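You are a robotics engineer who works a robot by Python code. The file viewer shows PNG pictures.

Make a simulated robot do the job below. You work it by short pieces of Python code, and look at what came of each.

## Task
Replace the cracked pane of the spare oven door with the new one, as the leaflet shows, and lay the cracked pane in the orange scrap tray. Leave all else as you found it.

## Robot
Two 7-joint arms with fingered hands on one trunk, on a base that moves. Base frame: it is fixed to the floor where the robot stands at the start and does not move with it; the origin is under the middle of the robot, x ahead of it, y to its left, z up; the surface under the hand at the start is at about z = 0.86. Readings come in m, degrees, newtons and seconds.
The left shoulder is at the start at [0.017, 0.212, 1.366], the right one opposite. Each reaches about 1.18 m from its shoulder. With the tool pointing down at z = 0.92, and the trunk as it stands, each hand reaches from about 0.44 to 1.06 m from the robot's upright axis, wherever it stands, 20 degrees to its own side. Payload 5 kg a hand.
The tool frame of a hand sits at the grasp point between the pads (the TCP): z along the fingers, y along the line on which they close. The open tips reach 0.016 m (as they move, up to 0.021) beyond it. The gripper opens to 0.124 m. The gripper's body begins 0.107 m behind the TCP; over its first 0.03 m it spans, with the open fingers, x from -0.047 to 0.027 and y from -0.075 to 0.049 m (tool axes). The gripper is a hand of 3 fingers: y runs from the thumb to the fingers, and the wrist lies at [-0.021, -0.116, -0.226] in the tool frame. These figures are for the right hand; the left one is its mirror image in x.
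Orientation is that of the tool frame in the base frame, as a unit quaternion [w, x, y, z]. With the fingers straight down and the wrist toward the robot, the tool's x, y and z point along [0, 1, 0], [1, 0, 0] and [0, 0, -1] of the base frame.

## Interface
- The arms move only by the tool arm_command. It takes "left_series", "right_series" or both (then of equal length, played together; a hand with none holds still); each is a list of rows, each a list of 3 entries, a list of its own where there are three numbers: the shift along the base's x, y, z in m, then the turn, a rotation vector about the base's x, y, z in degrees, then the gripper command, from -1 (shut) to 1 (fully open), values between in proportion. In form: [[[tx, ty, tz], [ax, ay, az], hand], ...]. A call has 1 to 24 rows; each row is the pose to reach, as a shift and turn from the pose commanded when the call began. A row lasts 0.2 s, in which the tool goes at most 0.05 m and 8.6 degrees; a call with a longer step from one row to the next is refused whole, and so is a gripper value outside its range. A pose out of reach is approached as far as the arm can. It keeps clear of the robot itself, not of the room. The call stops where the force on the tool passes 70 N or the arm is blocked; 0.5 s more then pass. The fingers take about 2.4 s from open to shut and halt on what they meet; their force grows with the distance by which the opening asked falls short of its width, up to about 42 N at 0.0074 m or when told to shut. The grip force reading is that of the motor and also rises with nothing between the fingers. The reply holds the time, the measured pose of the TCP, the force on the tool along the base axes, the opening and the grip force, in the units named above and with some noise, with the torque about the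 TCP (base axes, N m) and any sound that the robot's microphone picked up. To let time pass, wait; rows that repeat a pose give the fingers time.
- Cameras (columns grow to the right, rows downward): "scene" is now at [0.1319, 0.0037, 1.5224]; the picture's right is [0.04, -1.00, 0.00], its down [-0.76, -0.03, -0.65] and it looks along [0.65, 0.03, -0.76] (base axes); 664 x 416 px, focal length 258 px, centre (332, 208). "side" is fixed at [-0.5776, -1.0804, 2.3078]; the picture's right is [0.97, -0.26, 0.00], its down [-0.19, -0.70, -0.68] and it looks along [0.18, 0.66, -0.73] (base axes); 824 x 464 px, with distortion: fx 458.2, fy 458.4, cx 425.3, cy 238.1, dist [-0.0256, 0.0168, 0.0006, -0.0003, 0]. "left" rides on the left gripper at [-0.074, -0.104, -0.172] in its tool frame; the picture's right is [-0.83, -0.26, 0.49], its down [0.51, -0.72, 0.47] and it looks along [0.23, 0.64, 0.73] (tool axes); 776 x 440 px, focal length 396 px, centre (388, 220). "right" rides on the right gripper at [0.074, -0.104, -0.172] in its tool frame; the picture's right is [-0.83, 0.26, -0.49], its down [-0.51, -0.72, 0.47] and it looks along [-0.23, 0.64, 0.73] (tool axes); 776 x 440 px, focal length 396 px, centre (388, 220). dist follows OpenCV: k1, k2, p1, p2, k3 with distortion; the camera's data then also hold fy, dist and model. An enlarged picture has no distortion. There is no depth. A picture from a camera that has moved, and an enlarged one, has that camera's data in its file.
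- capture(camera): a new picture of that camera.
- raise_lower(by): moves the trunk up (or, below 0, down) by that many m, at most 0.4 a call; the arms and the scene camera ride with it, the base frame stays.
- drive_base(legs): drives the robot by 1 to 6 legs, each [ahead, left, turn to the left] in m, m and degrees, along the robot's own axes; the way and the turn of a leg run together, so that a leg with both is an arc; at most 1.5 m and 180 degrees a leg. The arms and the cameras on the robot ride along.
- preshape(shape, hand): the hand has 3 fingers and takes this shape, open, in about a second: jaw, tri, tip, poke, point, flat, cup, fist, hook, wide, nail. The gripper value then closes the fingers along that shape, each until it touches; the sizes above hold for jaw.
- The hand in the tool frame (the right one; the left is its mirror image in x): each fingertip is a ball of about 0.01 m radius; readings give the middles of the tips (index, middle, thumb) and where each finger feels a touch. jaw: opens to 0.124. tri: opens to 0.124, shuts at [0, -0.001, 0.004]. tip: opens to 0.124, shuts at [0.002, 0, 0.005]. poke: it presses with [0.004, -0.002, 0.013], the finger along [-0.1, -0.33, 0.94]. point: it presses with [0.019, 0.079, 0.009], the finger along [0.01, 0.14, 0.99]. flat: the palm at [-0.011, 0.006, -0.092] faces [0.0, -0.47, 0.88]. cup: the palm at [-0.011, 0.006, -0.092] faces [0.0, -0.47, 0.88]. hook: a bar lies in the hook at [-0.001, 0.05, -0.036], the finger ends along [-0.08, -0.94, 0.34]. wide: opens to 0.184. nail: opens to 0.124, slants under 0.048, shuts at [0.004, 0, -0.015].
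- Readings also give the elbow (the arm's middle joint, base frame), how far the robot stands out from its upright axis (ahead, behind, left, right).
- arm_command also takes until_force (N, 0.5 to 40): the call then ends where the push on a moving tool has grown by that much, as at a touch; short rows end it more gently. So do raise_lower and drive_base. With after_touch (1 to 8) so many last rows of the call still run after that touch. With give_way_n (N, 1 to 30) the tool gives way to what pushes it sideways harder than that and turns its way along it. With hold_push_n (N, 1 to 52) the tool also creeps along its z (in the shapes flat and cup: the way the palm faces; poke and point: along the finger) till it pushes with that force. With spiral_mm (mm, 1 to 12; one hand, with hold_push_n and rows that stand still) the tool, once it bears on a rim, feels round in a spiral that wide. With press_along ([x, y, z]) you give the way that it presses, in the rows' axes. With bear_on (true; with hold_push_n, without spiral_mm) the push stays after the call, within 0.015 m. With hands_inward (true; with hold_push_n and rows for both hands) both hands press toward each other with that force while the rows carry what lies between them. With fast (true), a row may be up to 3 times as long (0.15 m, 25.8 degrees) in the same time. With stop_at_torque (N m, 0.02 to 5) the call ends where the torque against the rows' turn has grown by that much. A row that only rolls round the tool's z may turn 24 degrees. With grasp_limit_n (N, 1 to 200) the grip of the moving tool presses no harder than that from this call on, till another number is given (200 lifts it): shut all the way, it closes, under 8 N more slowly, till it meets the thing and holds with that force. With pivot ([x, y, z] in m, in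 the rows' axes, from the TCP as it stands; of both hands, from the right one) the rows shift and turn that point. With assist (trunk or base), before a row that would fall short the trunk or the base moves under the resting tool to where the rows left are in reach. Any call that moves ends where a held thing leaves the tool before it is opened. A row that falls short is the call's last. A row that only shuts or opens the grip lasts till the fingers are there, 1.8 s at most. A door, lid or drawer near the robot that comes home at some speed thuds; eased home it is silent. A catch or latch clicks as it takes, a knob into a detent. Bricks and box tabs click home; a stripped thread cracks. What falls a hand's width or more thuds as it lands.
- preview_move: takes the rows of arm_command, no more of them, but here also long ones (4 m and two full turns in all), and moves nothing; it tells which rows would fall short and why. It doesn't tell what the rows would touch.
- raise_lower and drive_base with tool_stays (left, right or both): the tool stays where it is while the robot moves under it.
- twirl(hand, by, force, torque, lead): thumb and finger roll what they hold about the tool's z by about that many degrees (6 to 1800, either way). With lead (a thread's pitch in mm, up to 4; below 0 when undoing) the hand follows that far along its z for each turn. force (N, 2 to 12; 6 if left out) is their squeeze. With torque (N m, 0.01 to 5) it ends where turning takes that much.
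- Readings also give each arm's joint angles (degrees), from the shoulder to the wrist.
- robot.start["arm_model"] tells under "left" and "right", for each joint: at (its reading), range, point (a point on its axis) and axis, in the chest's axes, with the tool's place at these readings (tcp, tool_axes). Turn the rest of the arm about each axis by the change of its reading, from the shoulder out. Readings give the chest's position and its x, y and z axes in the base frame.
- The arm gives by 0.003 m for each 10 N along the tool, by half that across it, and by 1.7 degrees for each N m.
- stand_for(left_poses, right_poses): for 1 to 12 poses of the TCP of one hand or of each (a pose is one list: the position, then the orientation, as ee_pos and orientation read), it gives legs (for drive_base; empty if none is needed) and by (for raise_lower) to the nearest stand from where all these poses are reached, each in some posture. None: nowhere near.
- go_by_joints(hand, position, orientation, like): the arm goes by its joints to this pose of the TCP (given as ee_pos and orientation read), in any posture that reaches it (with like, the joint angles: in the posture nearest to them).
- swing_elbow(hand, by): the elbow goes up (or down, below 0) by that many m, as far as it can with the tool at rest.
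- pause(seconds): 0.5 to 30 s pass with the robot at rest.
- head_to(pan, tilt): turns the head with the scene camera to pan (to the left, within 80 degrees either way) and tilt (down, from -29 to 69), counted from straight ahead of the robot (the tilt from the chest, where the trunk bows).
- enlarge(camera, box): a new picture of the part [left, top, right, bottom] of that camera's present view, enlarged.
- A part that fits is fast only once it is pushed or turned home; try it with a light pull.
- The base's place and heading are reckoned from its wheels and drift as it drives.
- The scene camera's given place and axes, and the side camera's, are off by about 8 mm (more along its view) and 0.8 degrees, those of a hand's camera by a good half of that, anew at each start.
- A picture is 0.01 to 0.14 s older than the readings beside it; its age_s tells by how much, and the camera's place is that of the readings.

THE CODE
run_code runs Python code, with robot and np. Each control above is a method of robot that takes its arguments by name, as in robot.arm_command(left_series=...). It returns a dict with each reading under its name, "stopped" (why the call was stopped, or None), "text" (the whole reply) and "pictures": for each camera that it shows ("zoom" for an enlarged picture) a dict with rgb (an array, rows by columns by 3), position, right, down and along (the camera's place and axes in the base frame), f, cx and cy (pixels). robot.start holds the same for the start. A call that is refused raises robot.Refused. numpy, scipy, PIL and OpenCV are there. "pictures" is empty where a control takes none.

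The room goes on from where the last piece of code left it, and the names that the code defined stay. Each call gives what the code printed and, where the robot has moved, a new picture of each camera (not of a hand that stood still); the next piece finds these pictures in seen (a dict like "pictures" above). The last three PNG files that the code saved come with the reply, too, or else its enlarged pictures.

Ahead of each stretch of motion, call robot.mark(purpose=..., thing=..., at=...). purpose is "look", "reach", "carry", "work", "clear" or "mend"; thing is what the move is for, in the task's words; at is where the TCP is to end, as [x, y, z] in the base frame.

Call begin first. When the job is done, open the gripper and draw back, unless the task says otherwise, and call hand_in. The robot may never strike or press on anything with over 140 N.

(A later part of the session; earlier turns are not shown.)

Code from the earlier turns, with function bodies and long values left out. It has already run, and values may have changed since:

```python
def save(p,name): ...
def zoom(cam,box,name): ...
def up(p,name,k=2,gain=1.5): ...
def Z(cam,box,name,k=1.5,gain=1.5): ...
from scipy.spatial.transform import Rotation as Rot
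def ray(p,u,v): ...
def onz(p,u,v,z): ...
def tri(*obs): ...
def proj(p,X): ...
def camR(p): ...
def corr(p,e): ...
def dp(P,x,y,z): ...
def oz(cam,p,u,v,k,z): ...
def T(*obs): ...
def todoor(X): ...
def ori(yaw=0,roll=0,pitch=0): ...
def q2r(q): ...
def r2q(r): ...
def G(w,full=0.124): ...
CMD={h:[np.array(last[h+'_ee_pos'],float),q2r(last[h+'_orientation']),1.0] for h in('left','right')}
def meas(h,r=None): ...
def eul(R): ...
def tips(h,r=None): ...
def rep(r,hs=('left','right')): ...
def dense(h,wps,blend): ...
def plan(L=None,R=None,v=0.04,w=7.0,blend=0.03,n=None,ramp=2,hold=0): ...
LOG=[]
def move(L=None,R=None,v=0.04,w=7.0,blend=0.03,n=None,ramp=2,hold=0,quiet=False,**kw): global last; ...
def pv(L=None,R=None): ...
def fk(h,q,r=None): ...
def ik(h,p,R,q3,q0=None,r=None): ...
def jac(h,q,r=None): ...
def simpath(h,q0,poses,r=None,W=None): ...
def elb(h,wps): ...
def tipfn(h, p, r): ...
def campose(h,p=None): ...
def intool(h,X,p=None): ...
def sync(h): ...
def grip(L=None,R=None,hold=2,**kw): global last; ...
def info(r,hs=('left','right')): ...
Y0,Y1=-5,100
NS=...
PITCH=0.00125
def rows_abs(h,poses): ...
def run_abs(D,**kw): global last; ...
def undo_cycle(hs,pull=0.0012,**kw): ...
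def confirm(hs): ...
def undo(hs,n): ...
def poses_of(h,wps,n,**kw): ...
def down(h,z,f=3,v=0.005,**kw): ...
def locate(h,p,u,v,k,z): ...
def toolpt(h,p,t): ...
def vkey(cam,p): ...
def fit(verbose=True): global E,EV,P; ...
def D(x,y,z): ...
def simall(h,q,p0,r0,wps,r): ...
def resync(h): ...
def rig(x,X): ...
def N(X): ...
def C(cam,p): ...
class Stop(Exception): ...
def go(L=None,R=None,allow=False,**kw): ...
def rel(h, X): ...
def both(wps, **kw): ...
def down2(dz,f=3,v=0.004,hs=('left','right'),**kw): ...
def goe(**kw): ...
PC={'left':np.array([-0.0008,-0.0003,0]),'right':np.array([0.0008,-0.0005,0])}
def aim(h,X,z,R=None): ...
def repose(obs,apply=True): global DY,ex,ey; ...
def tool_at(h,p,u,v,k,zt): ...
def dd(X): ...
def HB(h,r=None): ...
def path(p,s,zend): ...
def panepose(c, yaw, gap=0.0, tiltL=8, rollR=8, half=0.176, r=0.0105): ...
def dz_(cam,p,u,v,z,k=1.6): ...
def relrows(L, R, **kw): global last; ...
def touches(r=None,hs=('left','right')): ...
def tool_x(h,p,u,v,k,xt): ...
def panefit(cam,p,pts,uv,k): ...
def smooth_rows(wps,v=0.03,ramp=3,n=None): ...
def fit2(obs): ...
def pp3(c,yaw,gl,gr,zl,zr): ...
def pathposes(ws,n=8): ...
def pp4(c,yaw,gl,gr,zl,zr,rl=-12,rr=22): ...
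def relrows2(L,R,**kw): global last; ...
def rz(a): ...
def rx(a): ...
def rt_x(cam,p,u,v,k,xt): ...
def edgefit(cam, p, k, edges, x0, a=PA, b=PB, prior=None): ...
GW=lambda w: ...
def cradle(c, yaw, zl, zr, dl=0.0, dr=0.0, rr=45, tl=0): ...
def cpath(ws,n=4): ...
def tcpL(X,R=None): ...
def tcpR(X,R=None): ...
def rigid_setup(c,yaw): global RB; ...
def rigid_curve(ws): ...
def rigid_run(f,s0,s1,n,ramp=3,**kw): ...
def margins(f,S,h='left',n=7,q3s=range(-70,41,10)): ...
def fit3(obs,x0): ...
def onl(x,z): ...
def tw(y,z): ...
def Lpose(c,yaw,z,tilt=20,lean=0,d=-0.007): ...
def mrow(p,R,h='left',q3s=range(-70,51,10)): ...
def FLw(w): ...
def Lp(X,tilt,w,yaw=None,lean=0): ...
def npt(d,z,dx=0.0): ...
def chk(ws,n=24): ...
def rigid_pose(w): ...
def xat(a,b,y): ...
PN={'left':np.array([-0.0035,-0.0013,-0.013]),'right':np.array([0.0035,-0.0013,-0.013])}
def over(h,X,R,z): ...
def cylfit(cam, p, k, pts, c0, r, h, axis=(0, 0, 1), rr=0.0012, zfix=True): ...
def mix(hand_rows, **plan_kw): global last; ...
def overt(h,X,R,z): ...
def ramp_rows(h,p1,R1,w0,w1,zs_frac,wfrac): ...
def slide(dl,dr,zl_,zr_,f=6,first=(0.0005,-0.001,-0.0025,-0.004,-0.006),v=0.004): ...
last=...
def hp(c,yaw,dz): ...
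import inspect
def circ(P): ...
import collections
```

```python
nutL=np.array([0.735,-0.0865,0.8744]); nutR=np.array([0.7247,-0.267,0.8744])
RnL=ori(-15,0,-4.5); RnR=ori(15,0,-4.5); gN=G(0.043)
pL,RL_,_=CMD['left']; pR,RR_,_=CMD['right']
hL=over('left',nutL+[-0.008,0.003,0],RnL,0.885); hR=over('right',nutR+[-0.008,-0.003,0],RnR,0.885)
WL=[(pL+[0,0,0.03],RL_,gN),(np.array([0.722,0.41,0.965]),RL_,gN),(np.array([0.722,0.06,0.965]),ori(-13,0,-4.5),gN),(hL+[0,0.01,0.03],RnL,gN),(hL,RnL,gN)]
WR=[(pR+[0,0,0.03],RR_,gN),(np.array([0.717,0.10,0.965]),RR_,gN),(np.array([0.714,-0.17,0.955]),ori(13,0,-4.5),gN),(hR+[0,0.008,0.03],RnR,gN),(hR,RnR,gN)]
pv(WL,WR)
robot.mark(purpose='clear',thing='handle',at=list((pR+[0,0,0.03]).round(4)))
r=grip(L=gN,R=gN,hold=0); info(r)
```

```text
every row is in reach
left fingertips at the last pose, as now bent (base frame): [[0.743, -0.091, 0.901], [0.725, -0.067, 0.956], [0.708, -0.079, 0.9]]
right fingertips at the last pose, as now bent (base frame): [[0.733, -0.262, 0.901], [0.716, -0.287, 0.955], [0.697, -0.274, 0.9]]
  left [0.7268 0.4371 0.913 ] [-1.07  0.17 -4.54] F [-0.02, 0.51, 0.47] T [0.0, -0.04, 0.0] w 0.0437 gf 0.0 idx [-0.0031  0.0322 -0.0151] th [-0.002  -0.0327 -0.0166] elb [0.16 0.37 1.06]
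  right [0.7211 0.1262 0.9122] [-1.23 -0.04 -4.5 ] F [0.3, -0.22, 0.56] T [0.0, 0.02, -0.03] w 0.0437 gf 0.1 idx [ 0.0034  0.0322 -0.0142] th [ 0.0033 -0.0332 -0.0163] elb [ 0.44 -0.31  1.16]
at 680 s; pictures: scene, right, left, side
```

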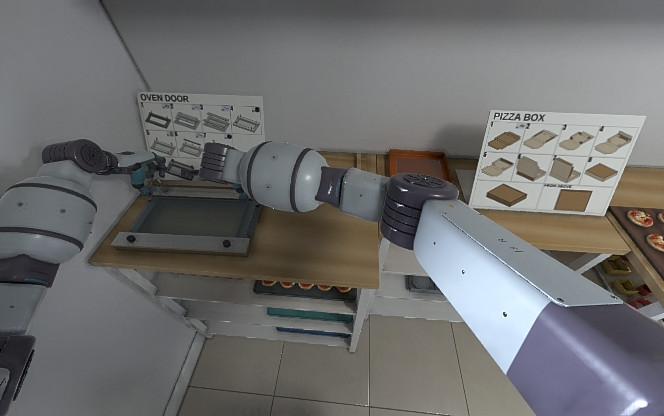

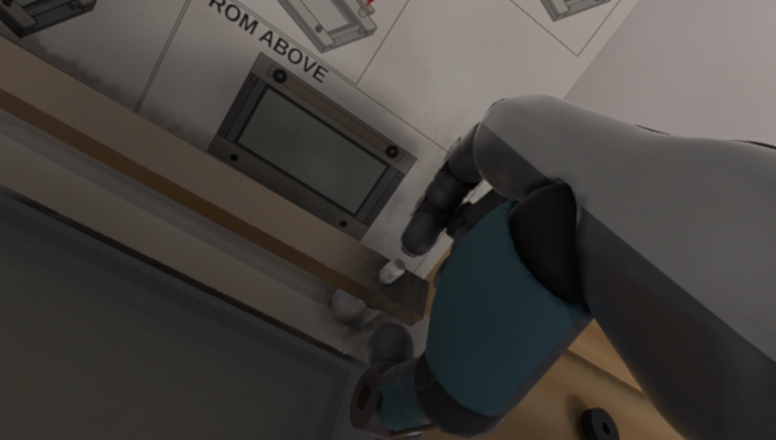

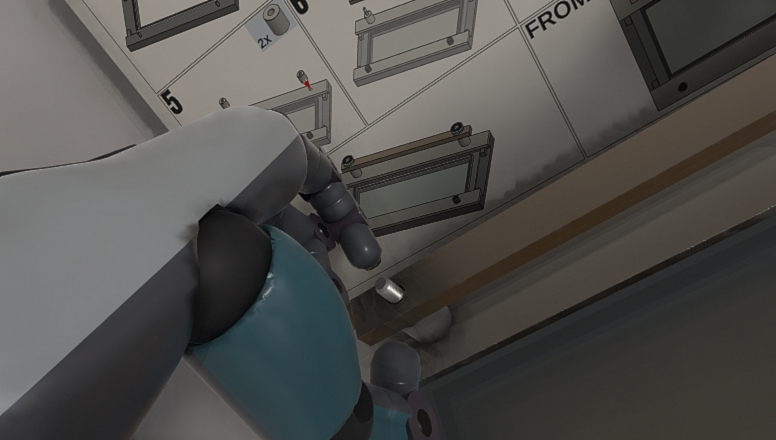

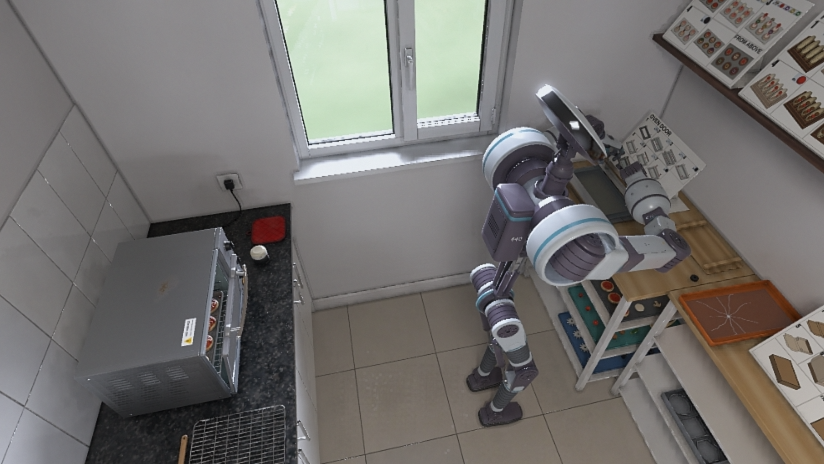

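```python
robot.mark(purpose='reach',thing='knurled nuts',at=list(hR.round(4)))
r=go(L=WL,R=WR,v=[0.018,0.03,0.044,0.04,0.02],blend=0.02)
zl=Z('left',[340,230,500,400],'zl.png',1.5,1.6)
zr=Z('right',[276,220,436,390],'zr.png',1.5,1.6)
```

```text
left [ 0.7325 -0.081   0.8844] [-15.09   0.14  -4.74] F [-0.7, -0.5, -1.1] T [-0.01, 0.02, -0.01] w 0.0437 gf 0.1 idx [-0.0031  0.0322 -0.0151] th [-0.002  -0.0327 -0.0166] elb [0.23 0.18 0.97]
  right [ 0.7195 -0.273   0.884 ] [14.74  0.05 -4.3 ] F [0.1, -0.2, -0.3] T [0.03, -0.01, -0.01] w 0.0437 gf 0.1 idx [ 0.0034  0.0322 -0.0142] th [ 0.0033 -0.0332 -0.0163] elb [ 0.35 -0.69  1.19]
at 684 s; pictures: scene, right, left, side, zl.png, zr.png
```

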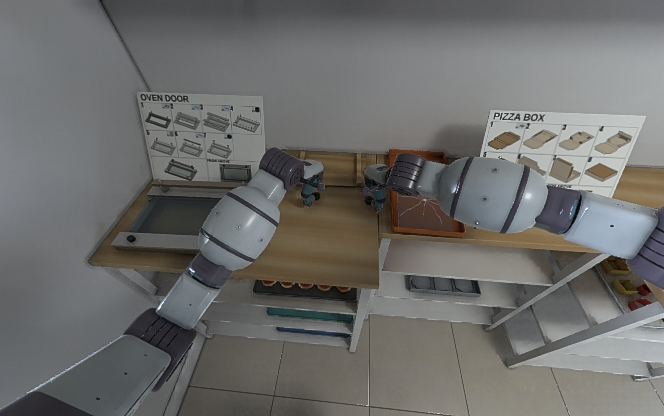

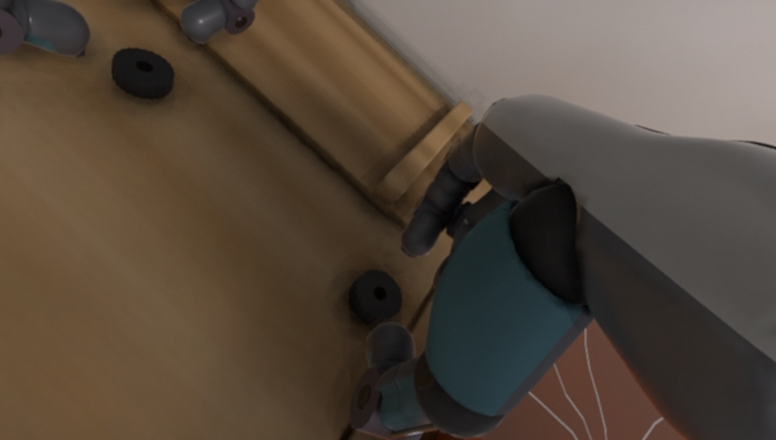

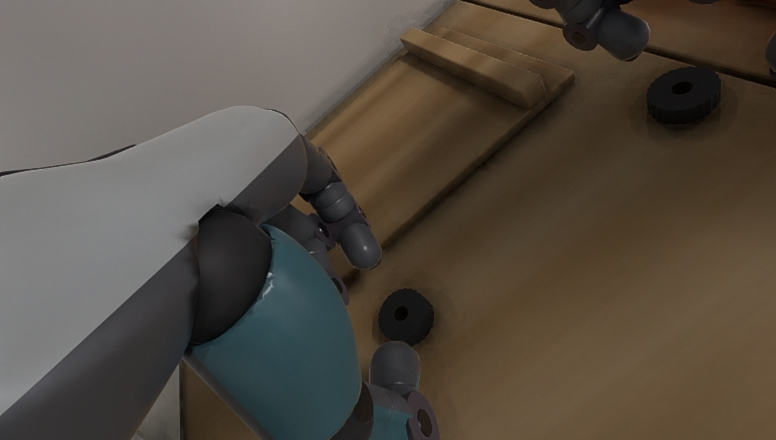

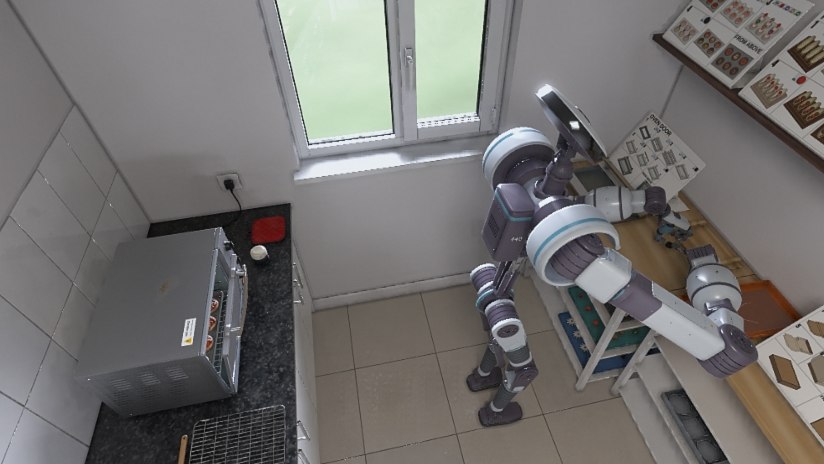

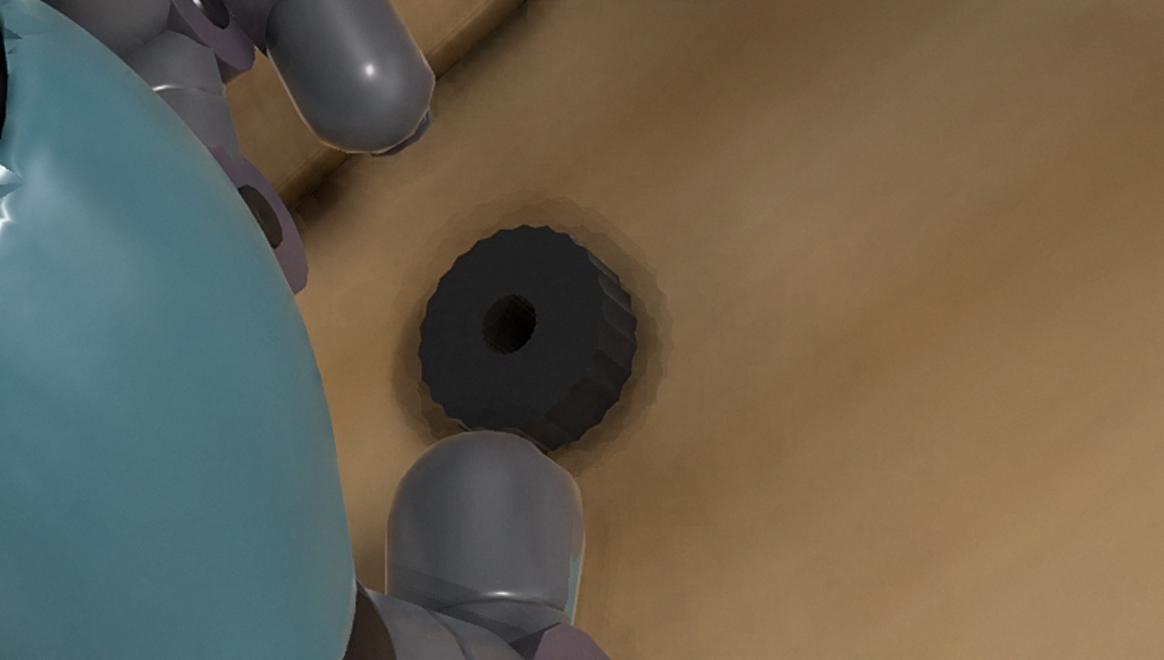

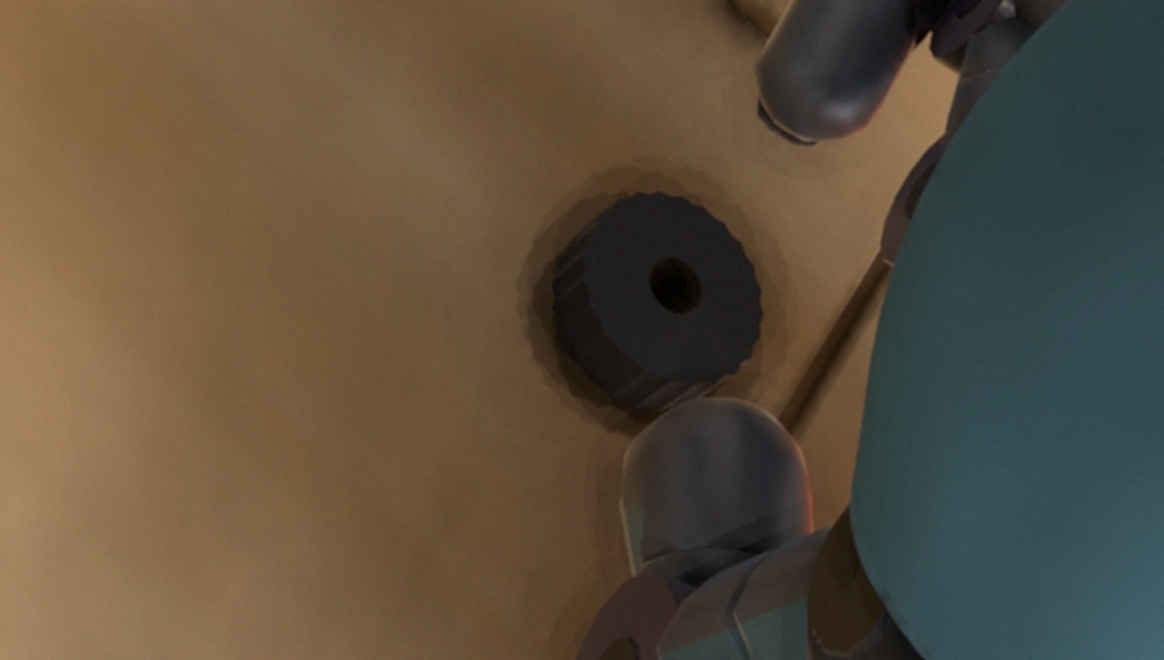

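```python
nl=oz('left',zl,510,324,1.5,0.8744); nr=oz('right',zr,676,285,1.5,0.8744)
print(nl,nr)
# cross views
pl=seen['left']; pr=seen['right']
print('nutR from left cam',oz('left',pl,682,87,1,0.8744),'nutL from right cam',oz('right',pr,144,66,1,0.8744))
topL=[(525,225),(470,247),(435,292),(419,345),(432,398),(572,238),(598,285),(598,345),(575,395)]
botL=[(630,298),(637,335),(630,375),(606,415),(578,440)]
topR=[(660,192),(715,217),(752,265),(762,305),(750,357),(610,212),(586,260),(590,310),(620,360)]
botR=[(555,272),(553,305),(562,345),(585,378),(615,402)]
for z in (0.872,0.8744):
    print(z,circ([oz('left',zl,u,v,1.5,z) for u,v in topL]),circ([oz('right',zr,u,v,1.5,z) for u,v in topR]))
for z in (0.858,0.86,0.862,0.864):
    a=np.array([oz('left',zl,u,v,1.5,z) for u,v in botL]); b=np.array([oz('right',zr,u,v,1.5,z) for u,v in botR])
    print(z,np.linalg.norm(a[:,:2]-nl[:2],axis=1).round(4),np.linalg.norm(b[:,:2]-nr[:2],axis=1).round(4))
print(CMD['left'][0],campose('left')[0],CMD['right'][0],campose('right')[0])
```

```text
[ 0.7353 -0.0858  0.8744] [ 0.7233 -0.2665  0.8744]
nutR from left cam [ 0.7253 -0.2658  0.8744] nutL from right cam [ 0.7343 -0.0869  0.8744]
0.872 (array([ 0.7369, -0.085 ]), 0.0149) (array([ 0.7247, -0.2673]), 0.0149)
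0.8744 (array([ 0.7352, -0.0855]), 0.0146) (array([ 0.7228, -0.2667]), 0.0147)
0.858 [0.0134 0.0116 0.0106 0.0103 0.0113] [0.0131 0.0115 0.0108 0.0106 0.0117]
0.86 [0.0136 0.0124 0.0117 0.0117 0.0123] [0.0134 0.0123 0.012  0.012  0.0126]
0.862 [0.0139 0.0133 0.0129 0.0129 0.0133] [0.0138 0.0133 0.0134 0.0133 0.0137]
0.864 [0.0143 0.0142 0.0141 0.0141 0.0144] [0.0144 0.0142 0.0147 0.0147 0.0149]
[ 0.7301 -0.0807  0.885 ] [ 0.7325 -0.081   0.8844] [ 0.7198 -0.2728  0.885 ] [ 0.7195 -0.273   0.884 ]
at 684 s; pictures: none, as the robot has not moved
```

```python
print(last['left_ee_pos'],last['right_ee_pos'])
tL=over('left',[0.7352,-0.0857,0],RnL,0.8562)-[0.0012,0,0]; tR=over('right',[0.7235,-0.2666,0],RnR,0.8562)
robot.mark(purpose='reach',thing='knurled nuts',at=list(tR.round(4)))
def seq(h,t,R):
    p=CMD[h][0]; return [(np.r_[p[:2]+(t[:2]-p[:2])*a,z],R,gN) for a,z in ((0.4,0.883),(0.85,0.879),(1,0.874),(1,0.868),(1,0.863),(1,0.859),(1,t[2]))]
r=run_abs({'left':seq('left',tL,RnL),'right':seq('right',tR,RnR)},until_force=3.5); info(r)
zl=Z('left',[330,210,490,380],'zl.png',1.5,1.6)
zr=Z('right',[286,200,446,370],'zr.png',1.5,1.6)
```

```text
[0.7323, -0.082, 0.8856] [0.7196, -0.273, 0.8848]
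  left [ 0.7383 -0.0844  0.8563] [-15.19   0.16  -4.85] F [-0.6, 0.1, 1.9] T [-0.03, 0.03, 0.0] w 0.0437 gf 0.1 idx [-0.0031  0.0322 -0.0151] th [-0.003  -0.0315 -0.0163] elb [0.24 0.17 0.96]
  right [ 0.7266 -0.2704  0.857 ] [14.8  -0.05 -4.4 ] F [0.1, -0.4, 1.3] T [0.01, 0.05, -0.02] w 0.0437 gf 0.0 idx [ 0.0034  0.0322 -0.0142] th [ 0.0027 -0.0327 -0.0173] elb [ 0.36 -0.67  1.18]
   > left_touch: [-, -, [-0.003, -0.0331, -0.005]]
   > right_touch: [-, -, [0.0027, -0.0332, -0.0056]]
at 686 s; pictures: scene, right, left, side, zl.png, zr.png
```

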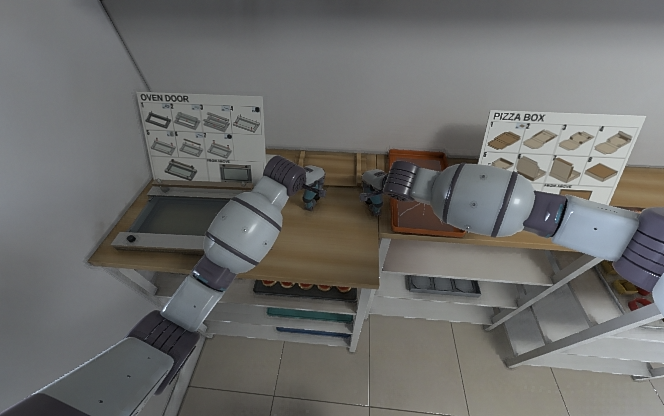

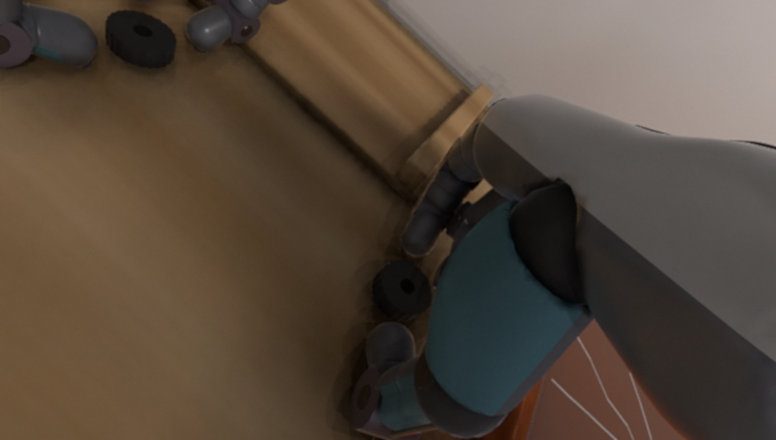

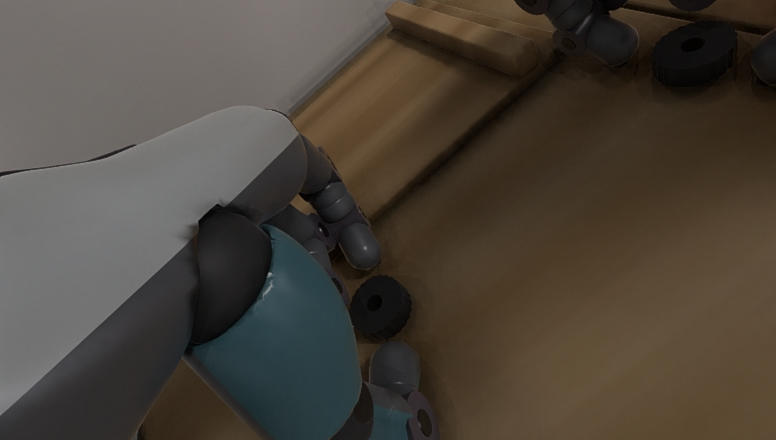

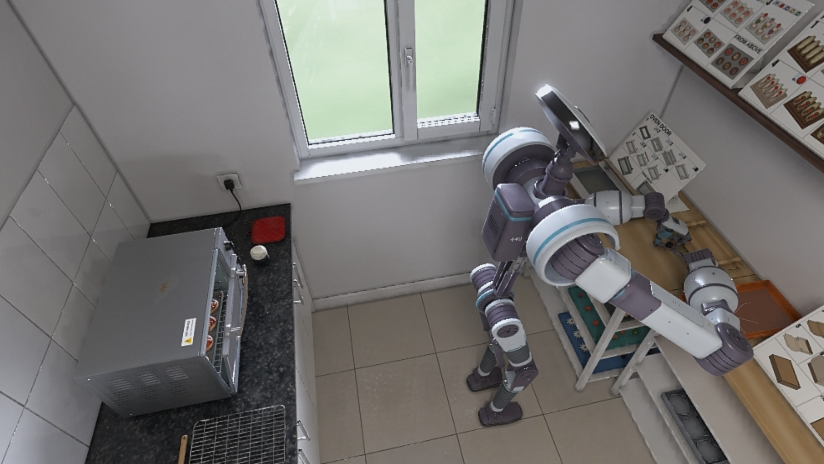

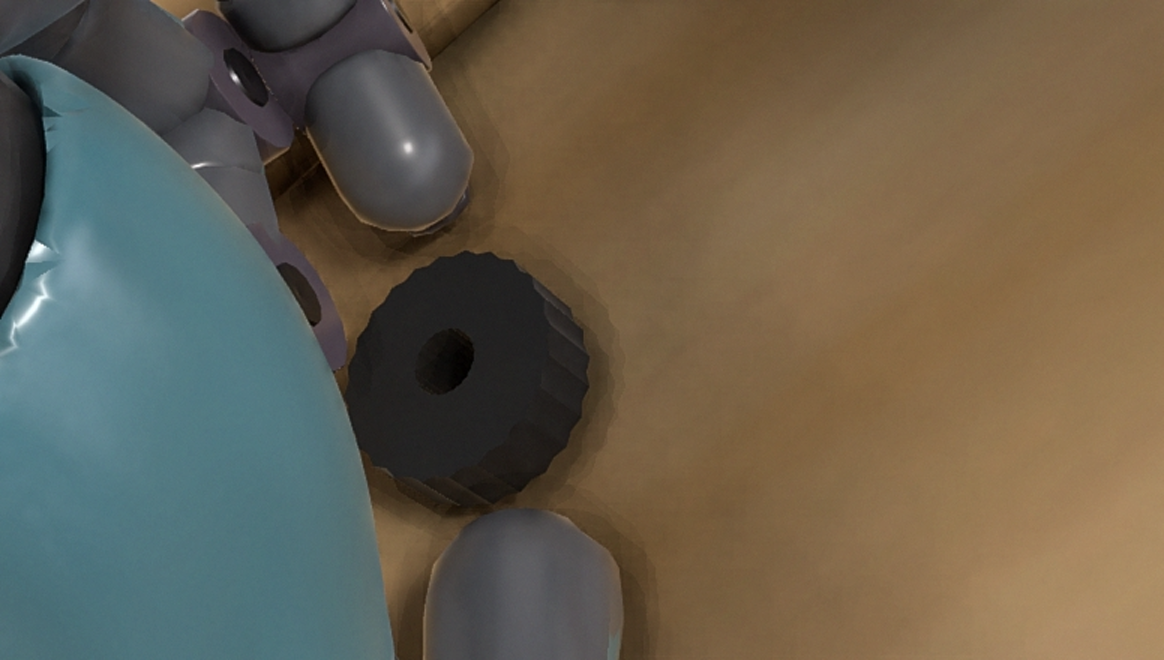

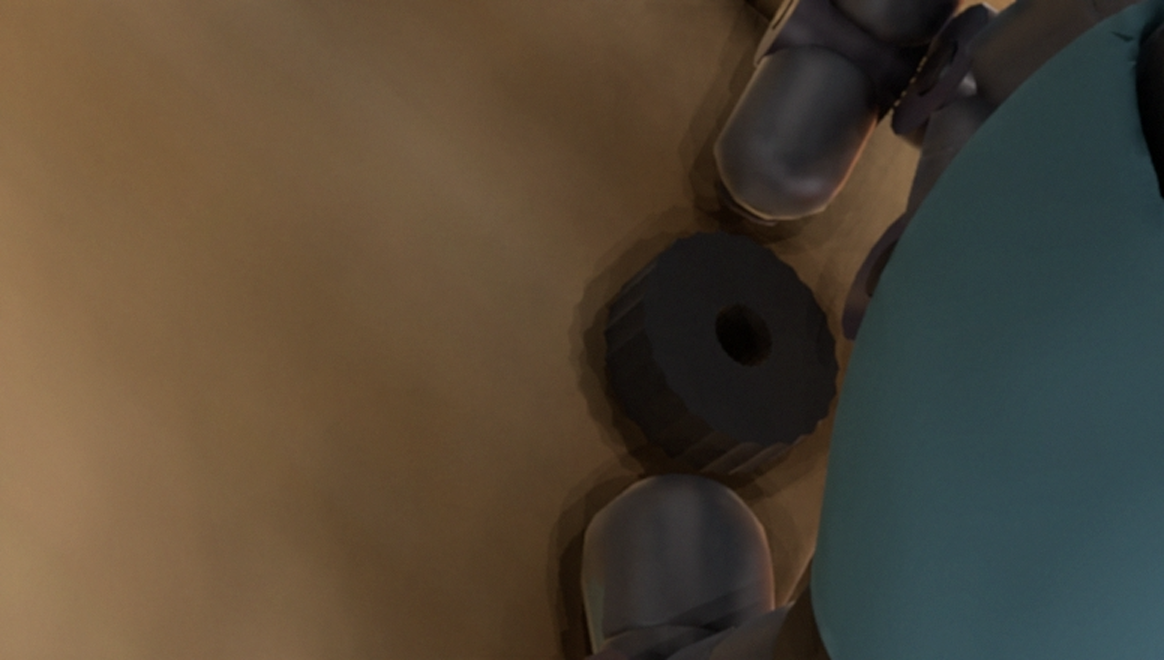

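```python
print(intool('left',oz('left',zl,445,360,1.5,0.8744),zl).round(4),intool('right',oz('right',zr,743,335,1.5,0.8744),zr).round(4))
gC=G(0.016)
r=grip(L=gC,R=gC,hold=1,grasp_limit_n=11); info(r)
robot.mark(purpose='carry',thing='knurled nuts',at=[0.70,0.135,0.955])
r=run_abs({h:[(CMD[h][0]+[0,0,z],CMD[h][1],gC) for z in (0.003,0.009,0.017,0.025)] for h in ('left','right')}); info(r)
zl=Z('left',[330,210,490,380],'zl.png',1.5,1.8)
zr=Z('right',[286,200,446,370],'zr.png',1.5,1.8)
```

```text
[-0.0034 -0.0004 -0.0182] [ 0.0031 -0.001  -0.0176]
  left [ 0.7382 -0.0845  0.8562] [-15.19   0.17  -4.91] F [-0.4, -0.09, 0.78] T [-0.02, -0.01, 0.02] w 0.0221 gf 11.0 idx [-0.005   0.0202 -0.0142] th [-0.003  -0.0241 -0.0172] elb [0.23 0.17 0.97]
  right [ 0.7267 -0.2707  0.8566] [14.79 -0.07 -4.4 ] F [-0.11, -0.1, 0.62] T [-0.04, 0.03, 0.0] w 0.023 gf 11.2 idx [ 0.0058  0.0202 -0.0135] th [ 0.0026 -0.0239 -0.0172] elb [ 0.36 -0.67  1.18]
   > left_touch: [[-0.0037, 0.0131, -0.015], -, [-0.0037, -0.0166, -0.0161]]
   > right_touch: [[0.0054, 0.0132, -0.0155], -, [0.001, -0.0152, -0.0158]]
  left [ 0.7383 -0.082   0.8795] [-15.05   0.15  -4.74] F [0.0, -0.2, 0.3] T [-0.02, 0.02, 0.0] w 0.0213 gf 10.7 idx [-0.005   0.0202 -0.0142] th [-0.003  -0.0241 -0.0172] elb [0.24 0.17 0.97]
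  right [ 0.7267 -0.2698  0.8805] [14.8  -0.02 -4.27] F [-0.7, 0.4, -0.9] T [0.01, 0.0, 0.03] w 0.0229 gf 10.8 idx [ 0.0058  0.0202 -0.0135] th [ 0.0026 -0.0239 -0.0172] elb [ 0.36 -0.68  1.19]
   > left_touch: [[-0.0037, 0.0128, -0.0153], -, [-0.0043, -0.0162, -0.0155]]
   > right_touch: [[0.005, 0.013, -0.0144], -, [0.0018, -0.0159, -0.0161]]
at 689 s; pictures: scene, right, left, side, zl.png, zr.png
```

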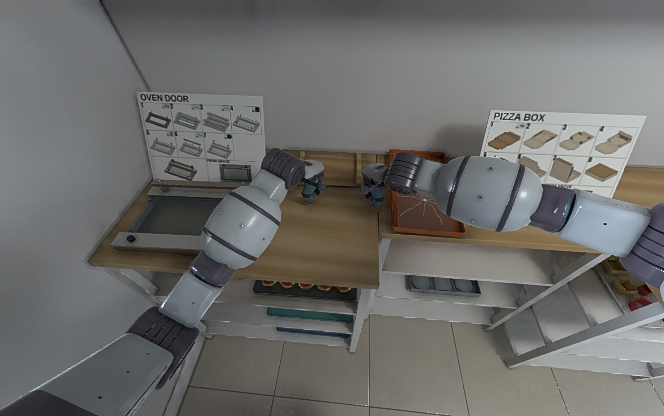

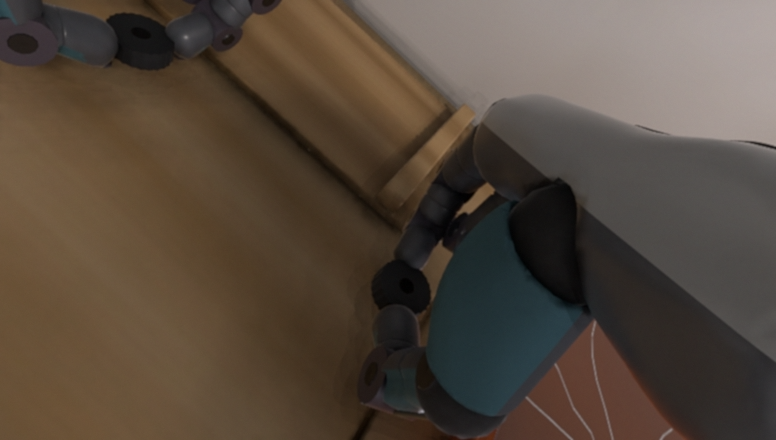

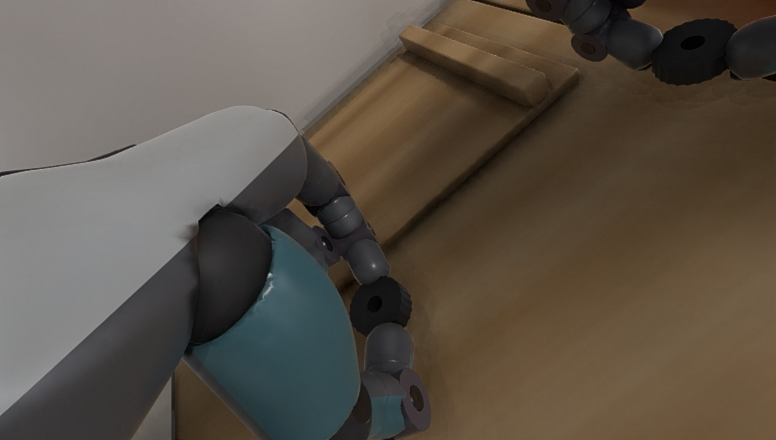

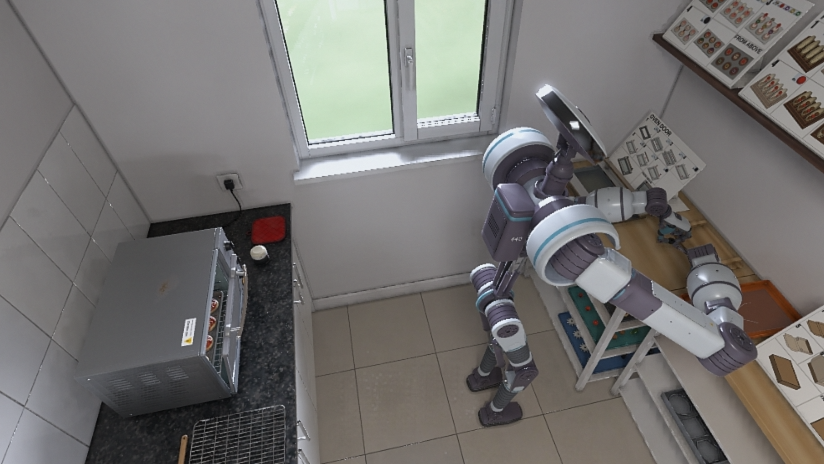

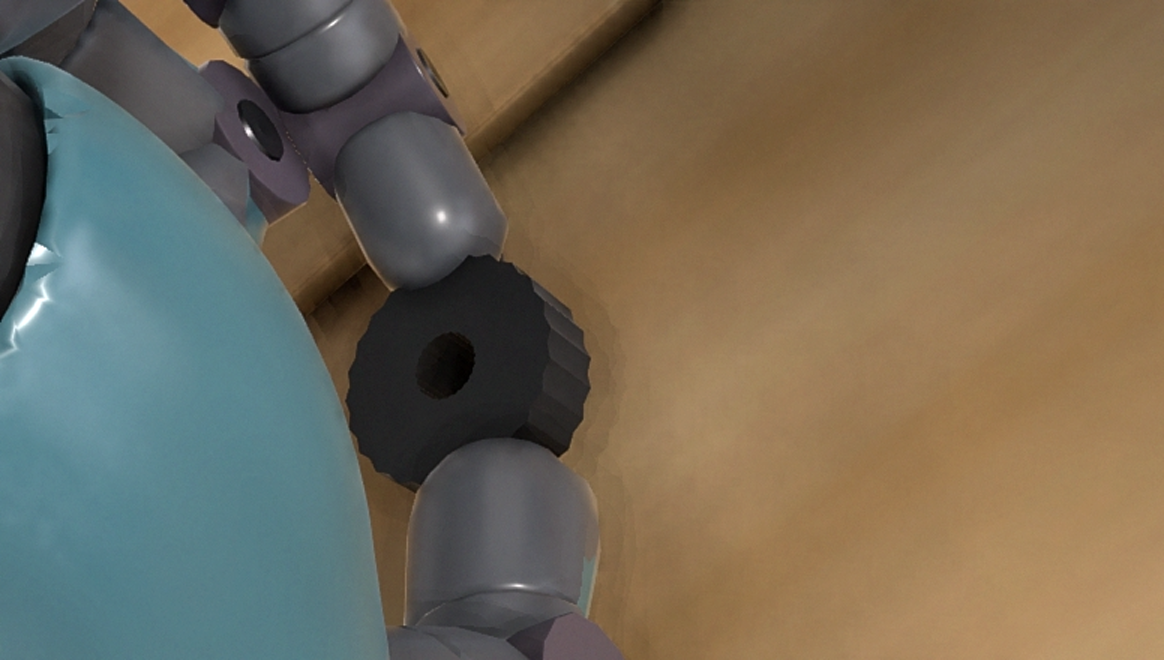

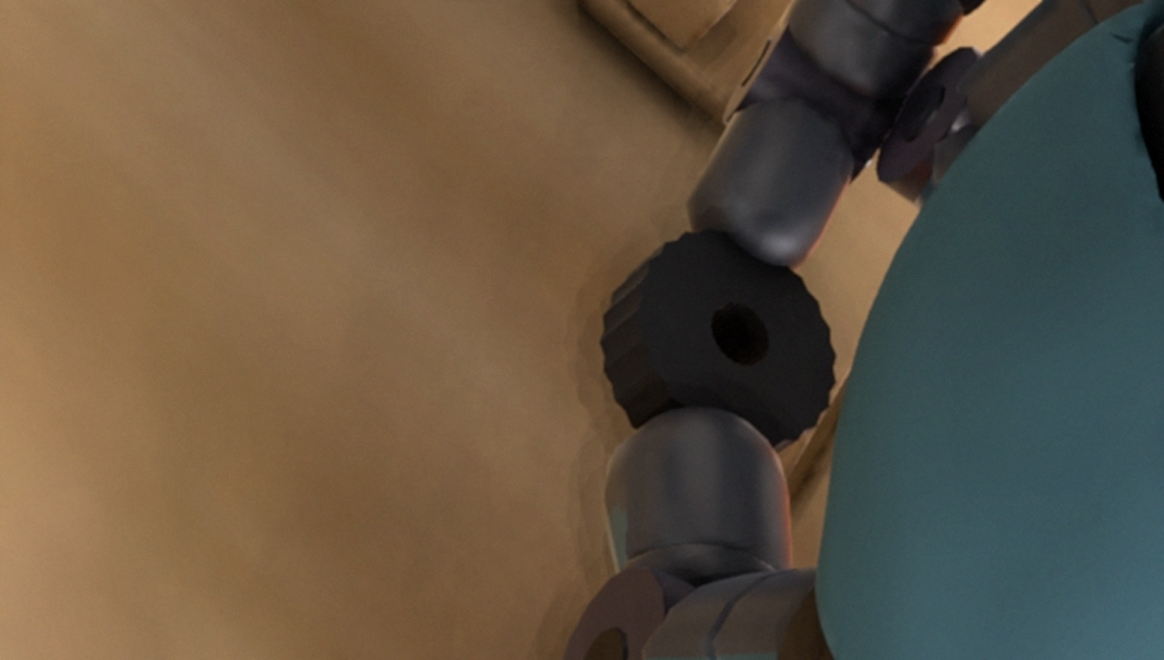

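```python
nT={'left':tool_at('left',zl,446,365,1.5,-0.0182),'right':tool_at('right',zr,740,333,1.5,-0.0177)}
print(nT)
ST={'left':np.array([0.7232,0.4223,0.942]),'right':np.array([0.7181,0.1421,0.942])}
Rh=ori(100,0,-4.5)
hov={h:np.r_[(ST[h]-Rh.apply(nT[h]+[s*0.010,0,0]))[:2],0.954] for h,s in (('left',-1),('right',1))}
print(hov)
o=lambda y:ori(y,0,-4.5)
WL=[(np.array([0.735,-0.045,0.94]),o(-10),gC),(np.array([0.727,0.08,0.965]),o(14),gC),(np.array([0.726,0.30,0.965]),o(68),gC),(hov['left'],Rh,gC)]
WR=[(np.array([0.722,-0.255,0.93]),o(22),gC),(np.array([0.718,-0.165,0.96]),o(40),gC),(np.array([0.714,0.03,0.965]),o(78),gC),(hov['right'],Rh,gC)]
pv(WL,WR)
out,ends=plan(WL,WR,v=0.04,w=7.5,blend=0.03)
print(len(out['left_series']))
print(robot.preview_move(**{k:v[:24] for k,v in out.items()})['text'])
for k,v in out.items():
    a=np.array([x[0] for x in v]); b=Rot.from_rotvec(np.radians([x[1] for x in v])); print(np.linalg.norm(np.diff(a,axis=0),axis=1).max(),np.degrees((b[1:]*b[:-1].inv()).magnitude()).max())
```

```text
{'left': array([-0.0034, -0.001 , -0.0182]), 'right': array([ 0.0036, -0.001 , -0.0177])}
{'left': array([0.7096, 0.4224, 0.954 ]), 'right': array([0.7311, 0.1468, 0.954 ])}
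every row is in reach
left fingertips at the last pose, as now bent (base frame): [[0.711, 0.441, 0.97], [0.698, 0.411, 1.025], [0.717, 0.397, 0.969]]
right fingertips at the last pose, as now bent (base frame): [[0.723, 0.165, 0.969], [0.746, 0.142, 1.023], [0.733, 0.122, 0.969]]
19
every row is in reach
left fingertips at the last pose, as now bent (base frame): [[0.711, 0.441, 0.97], [0.698, 0.411, 1.025], [0.717, 0.397, 0.969]]
right fingertips at the last pose, as now bent (base frame): [[0.723, 0.165, 0.969], [0.746, 0.142, 1.023], [0.733, 0.122, 0.969]]
0.039418109548921915 7.4000284393143
0.03286413188448548 5.550021329485723
at 689 s; pictures: scene, side
```

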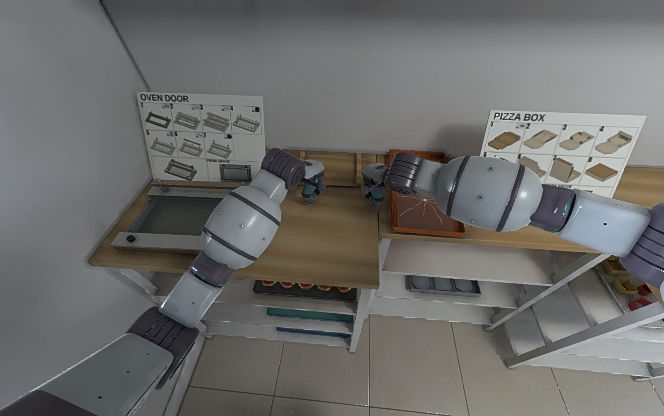

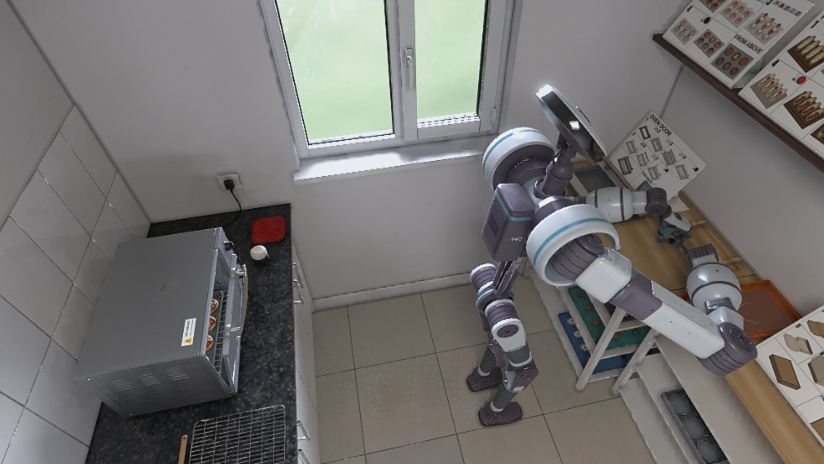

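```python
robot.mark(purpose='carry',thing='knurled nuts',at=list(hov['right'].round(4)))
r=go(L=WL,R=WR,v=0.036,w=6.8,blend=0.03,hold=1)
zl=Z('left',[340,250,470,360],'zl.png',1.5,1.8)
zr=Z('right',[310,235,440,345],'zr.png',1.5,1.8)
```

```text
left [0.711  0.4224 0.9527] [100.    -0.03  -4.64] F [-0.3, 1.5, -0.5] T [-0.01, 0.0, 0.0] w 0.0217 gf 11.7 idx [-0.0048  0.019  -0.0137] th [-0.003  -0.0241 -0.0172] elb [0.3  0.22 1.03]
  right [0.7324 0.1457 0.9537] [99.92 -0.1  -4.31] F [0.2, -0.1, 0.2] T [0.02, 0.02, -0.02] w 0.0227 gf 10.9 idx [ 0.0058  0.0202 -0.0135] th [ 0.0026 -0.0239 -0.0172] elb [ 0.46 -0.29  1.23]
   > left_touch: [[-0.0055, 0.0136, -0.0147], -, [-0.0043, -0.0161, -0.016]]
   > right_touch: [[0.0048, 0.013, -0.0159], -, [0.0019, -0.0153, -0.0159]]
at 694 s; pictures: scene, right, left, side, zl.png, zr.png
```

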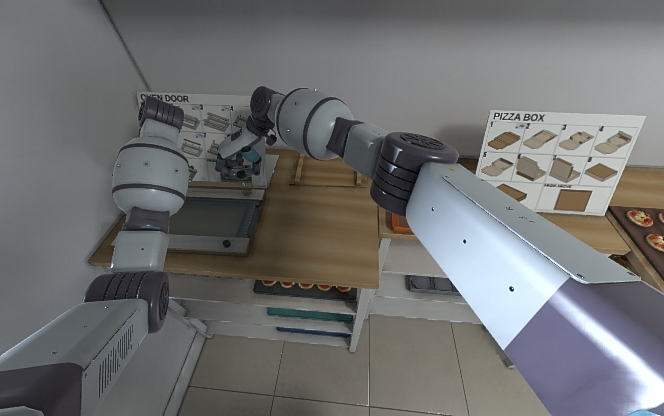

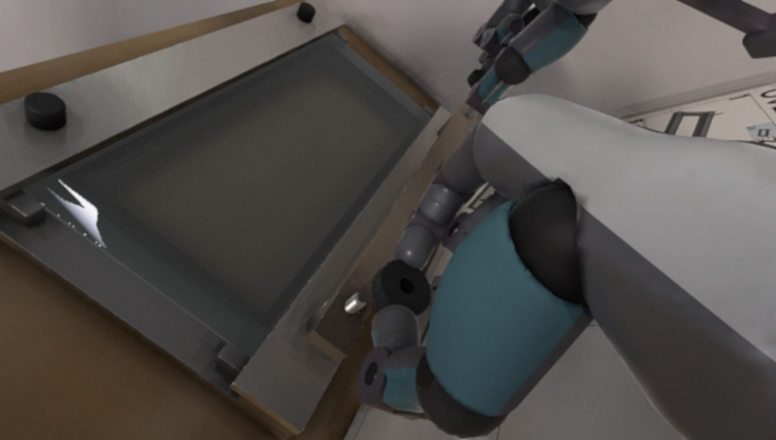

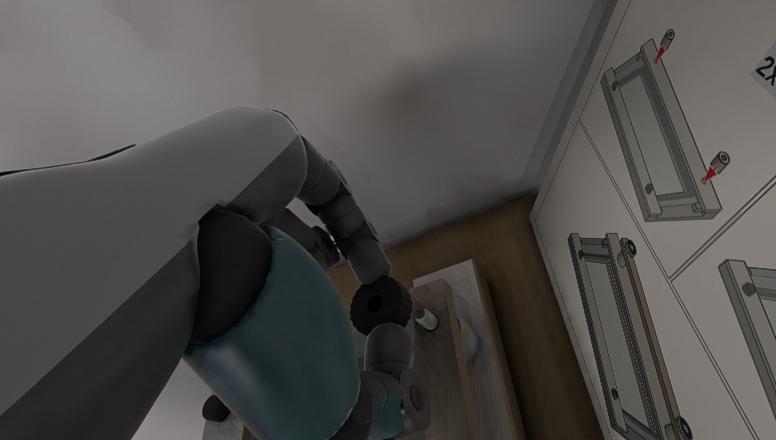

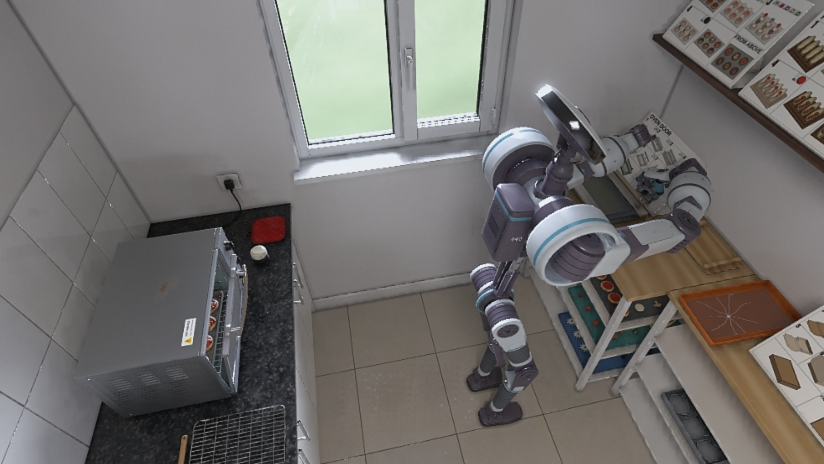

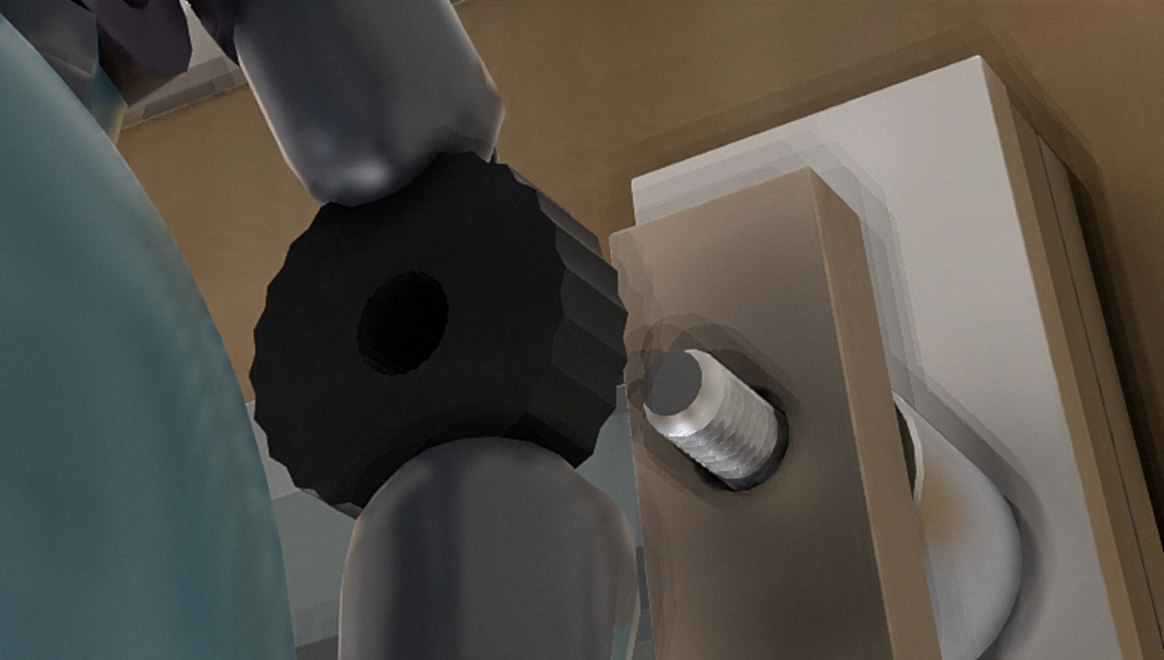

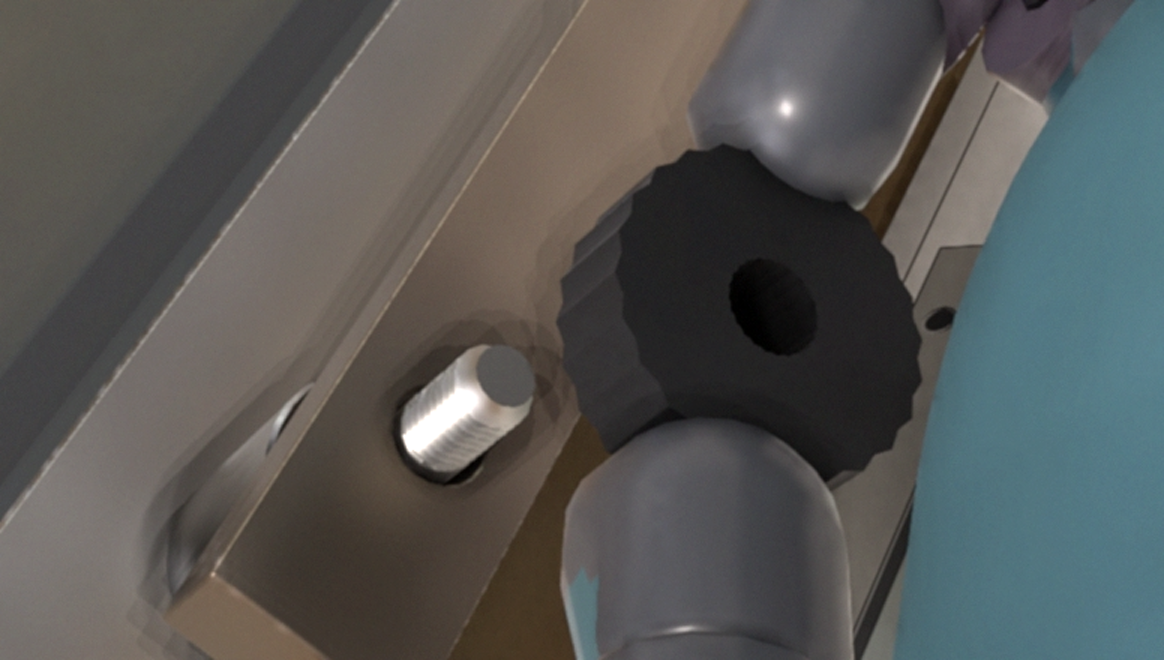

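```python
for z in (0.940,0.942,0.944):
    print(z,oz('left',zl,671,382,1.5,z),oz('right',zr,505,375,1.5,z))
nT={'left':tool_at('left',zl,403,323,1.5,-0.0182),'right':tool_at('right',zr,773,306,1.5,-0.0177)}
print(nT)
SS={'left':oz('left',zl,671,382,1.5,0.942),'right':oz('right',zr,505,375,1.5,0.942)}
dd={}
for h,p in (('left',zl),('right',zr)):
    pp,Rt=campose(h,p); hw=pp+Rt.apply(nT[h]); dd[h]=SS[h]-hw; print(h,'hole',hw.round(4),'d',dd[h].round(4),'pose',pp,CMD[h][0],meas(h)[0])
# nut radius as a check of its depth
topL=[(470,152),(507,165),(538,192),(555,232),(560,280),(318,212),(292,243),(268,285),(254,330),(249,375),(255,420),(272,457),(300,487)]
topR=[(722,145),(685,152),(655,170),(632,197),(620,233),(617,272),(623,312),(638,355),(862,212),(890,250),(911,295),(921,340),(920,380),(912,417),(893,450),(862,470)]
for zt in (-0.015,-0.018,-0.021):
    print(zt,circ([tool_at('left',zl,u,v,1.5,zt) for u,v in topL]),circ([tool_at('right',zr,u,v,1.5,zt) for u,v in topR]))
```

```text
0.94 [0.7234 0.4249 0.94  ] [0.7195 0.1436 0.94  ]
0.942 [0.7243 0.4238 0.942 ] [0.7191 0.1422 0.942 ]
0.944 [0.7252 0.4227 0.944 ] [0.7186 0.1408 0.944 ]
{'left': array([-0.0035, -0.001 , -0.0182]), 'right': array([ 0.0035, -0.0011, -0.0177])}
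left hole [0.7149 0.4205 0.9708] d [ 0.0094  0.0033 -0.0288] pose [0.711  0.4224 0.9527] [0.7096 0.4224 0.954 ] [0.7095 0.4221 0.9542]
right hole [0.7293 0.1427 0.9713] d [-0.0102 -0.0005 -0.0293] pose [0.7324 0.1457 0.9537] [0.7311 0.1468 0.954 ] [0.7331 0.1474 0.9542]
-0.015 (array([-0.0021,  0.0006]), 0.0149) (array([0.0022, 0.0005]), 0.0149)
-0.018 (array([-0.0034, -0.0012]), 0.0146) (array([ 0.0036, -0.0016]), 0.0146)
-0.021 (array([-0.0048, -0.003 ]), 0.0144) (array([ 0.0049, -0.0036]), 0.0143)
at 694 s; pictures: none, as the robot has not moved
```

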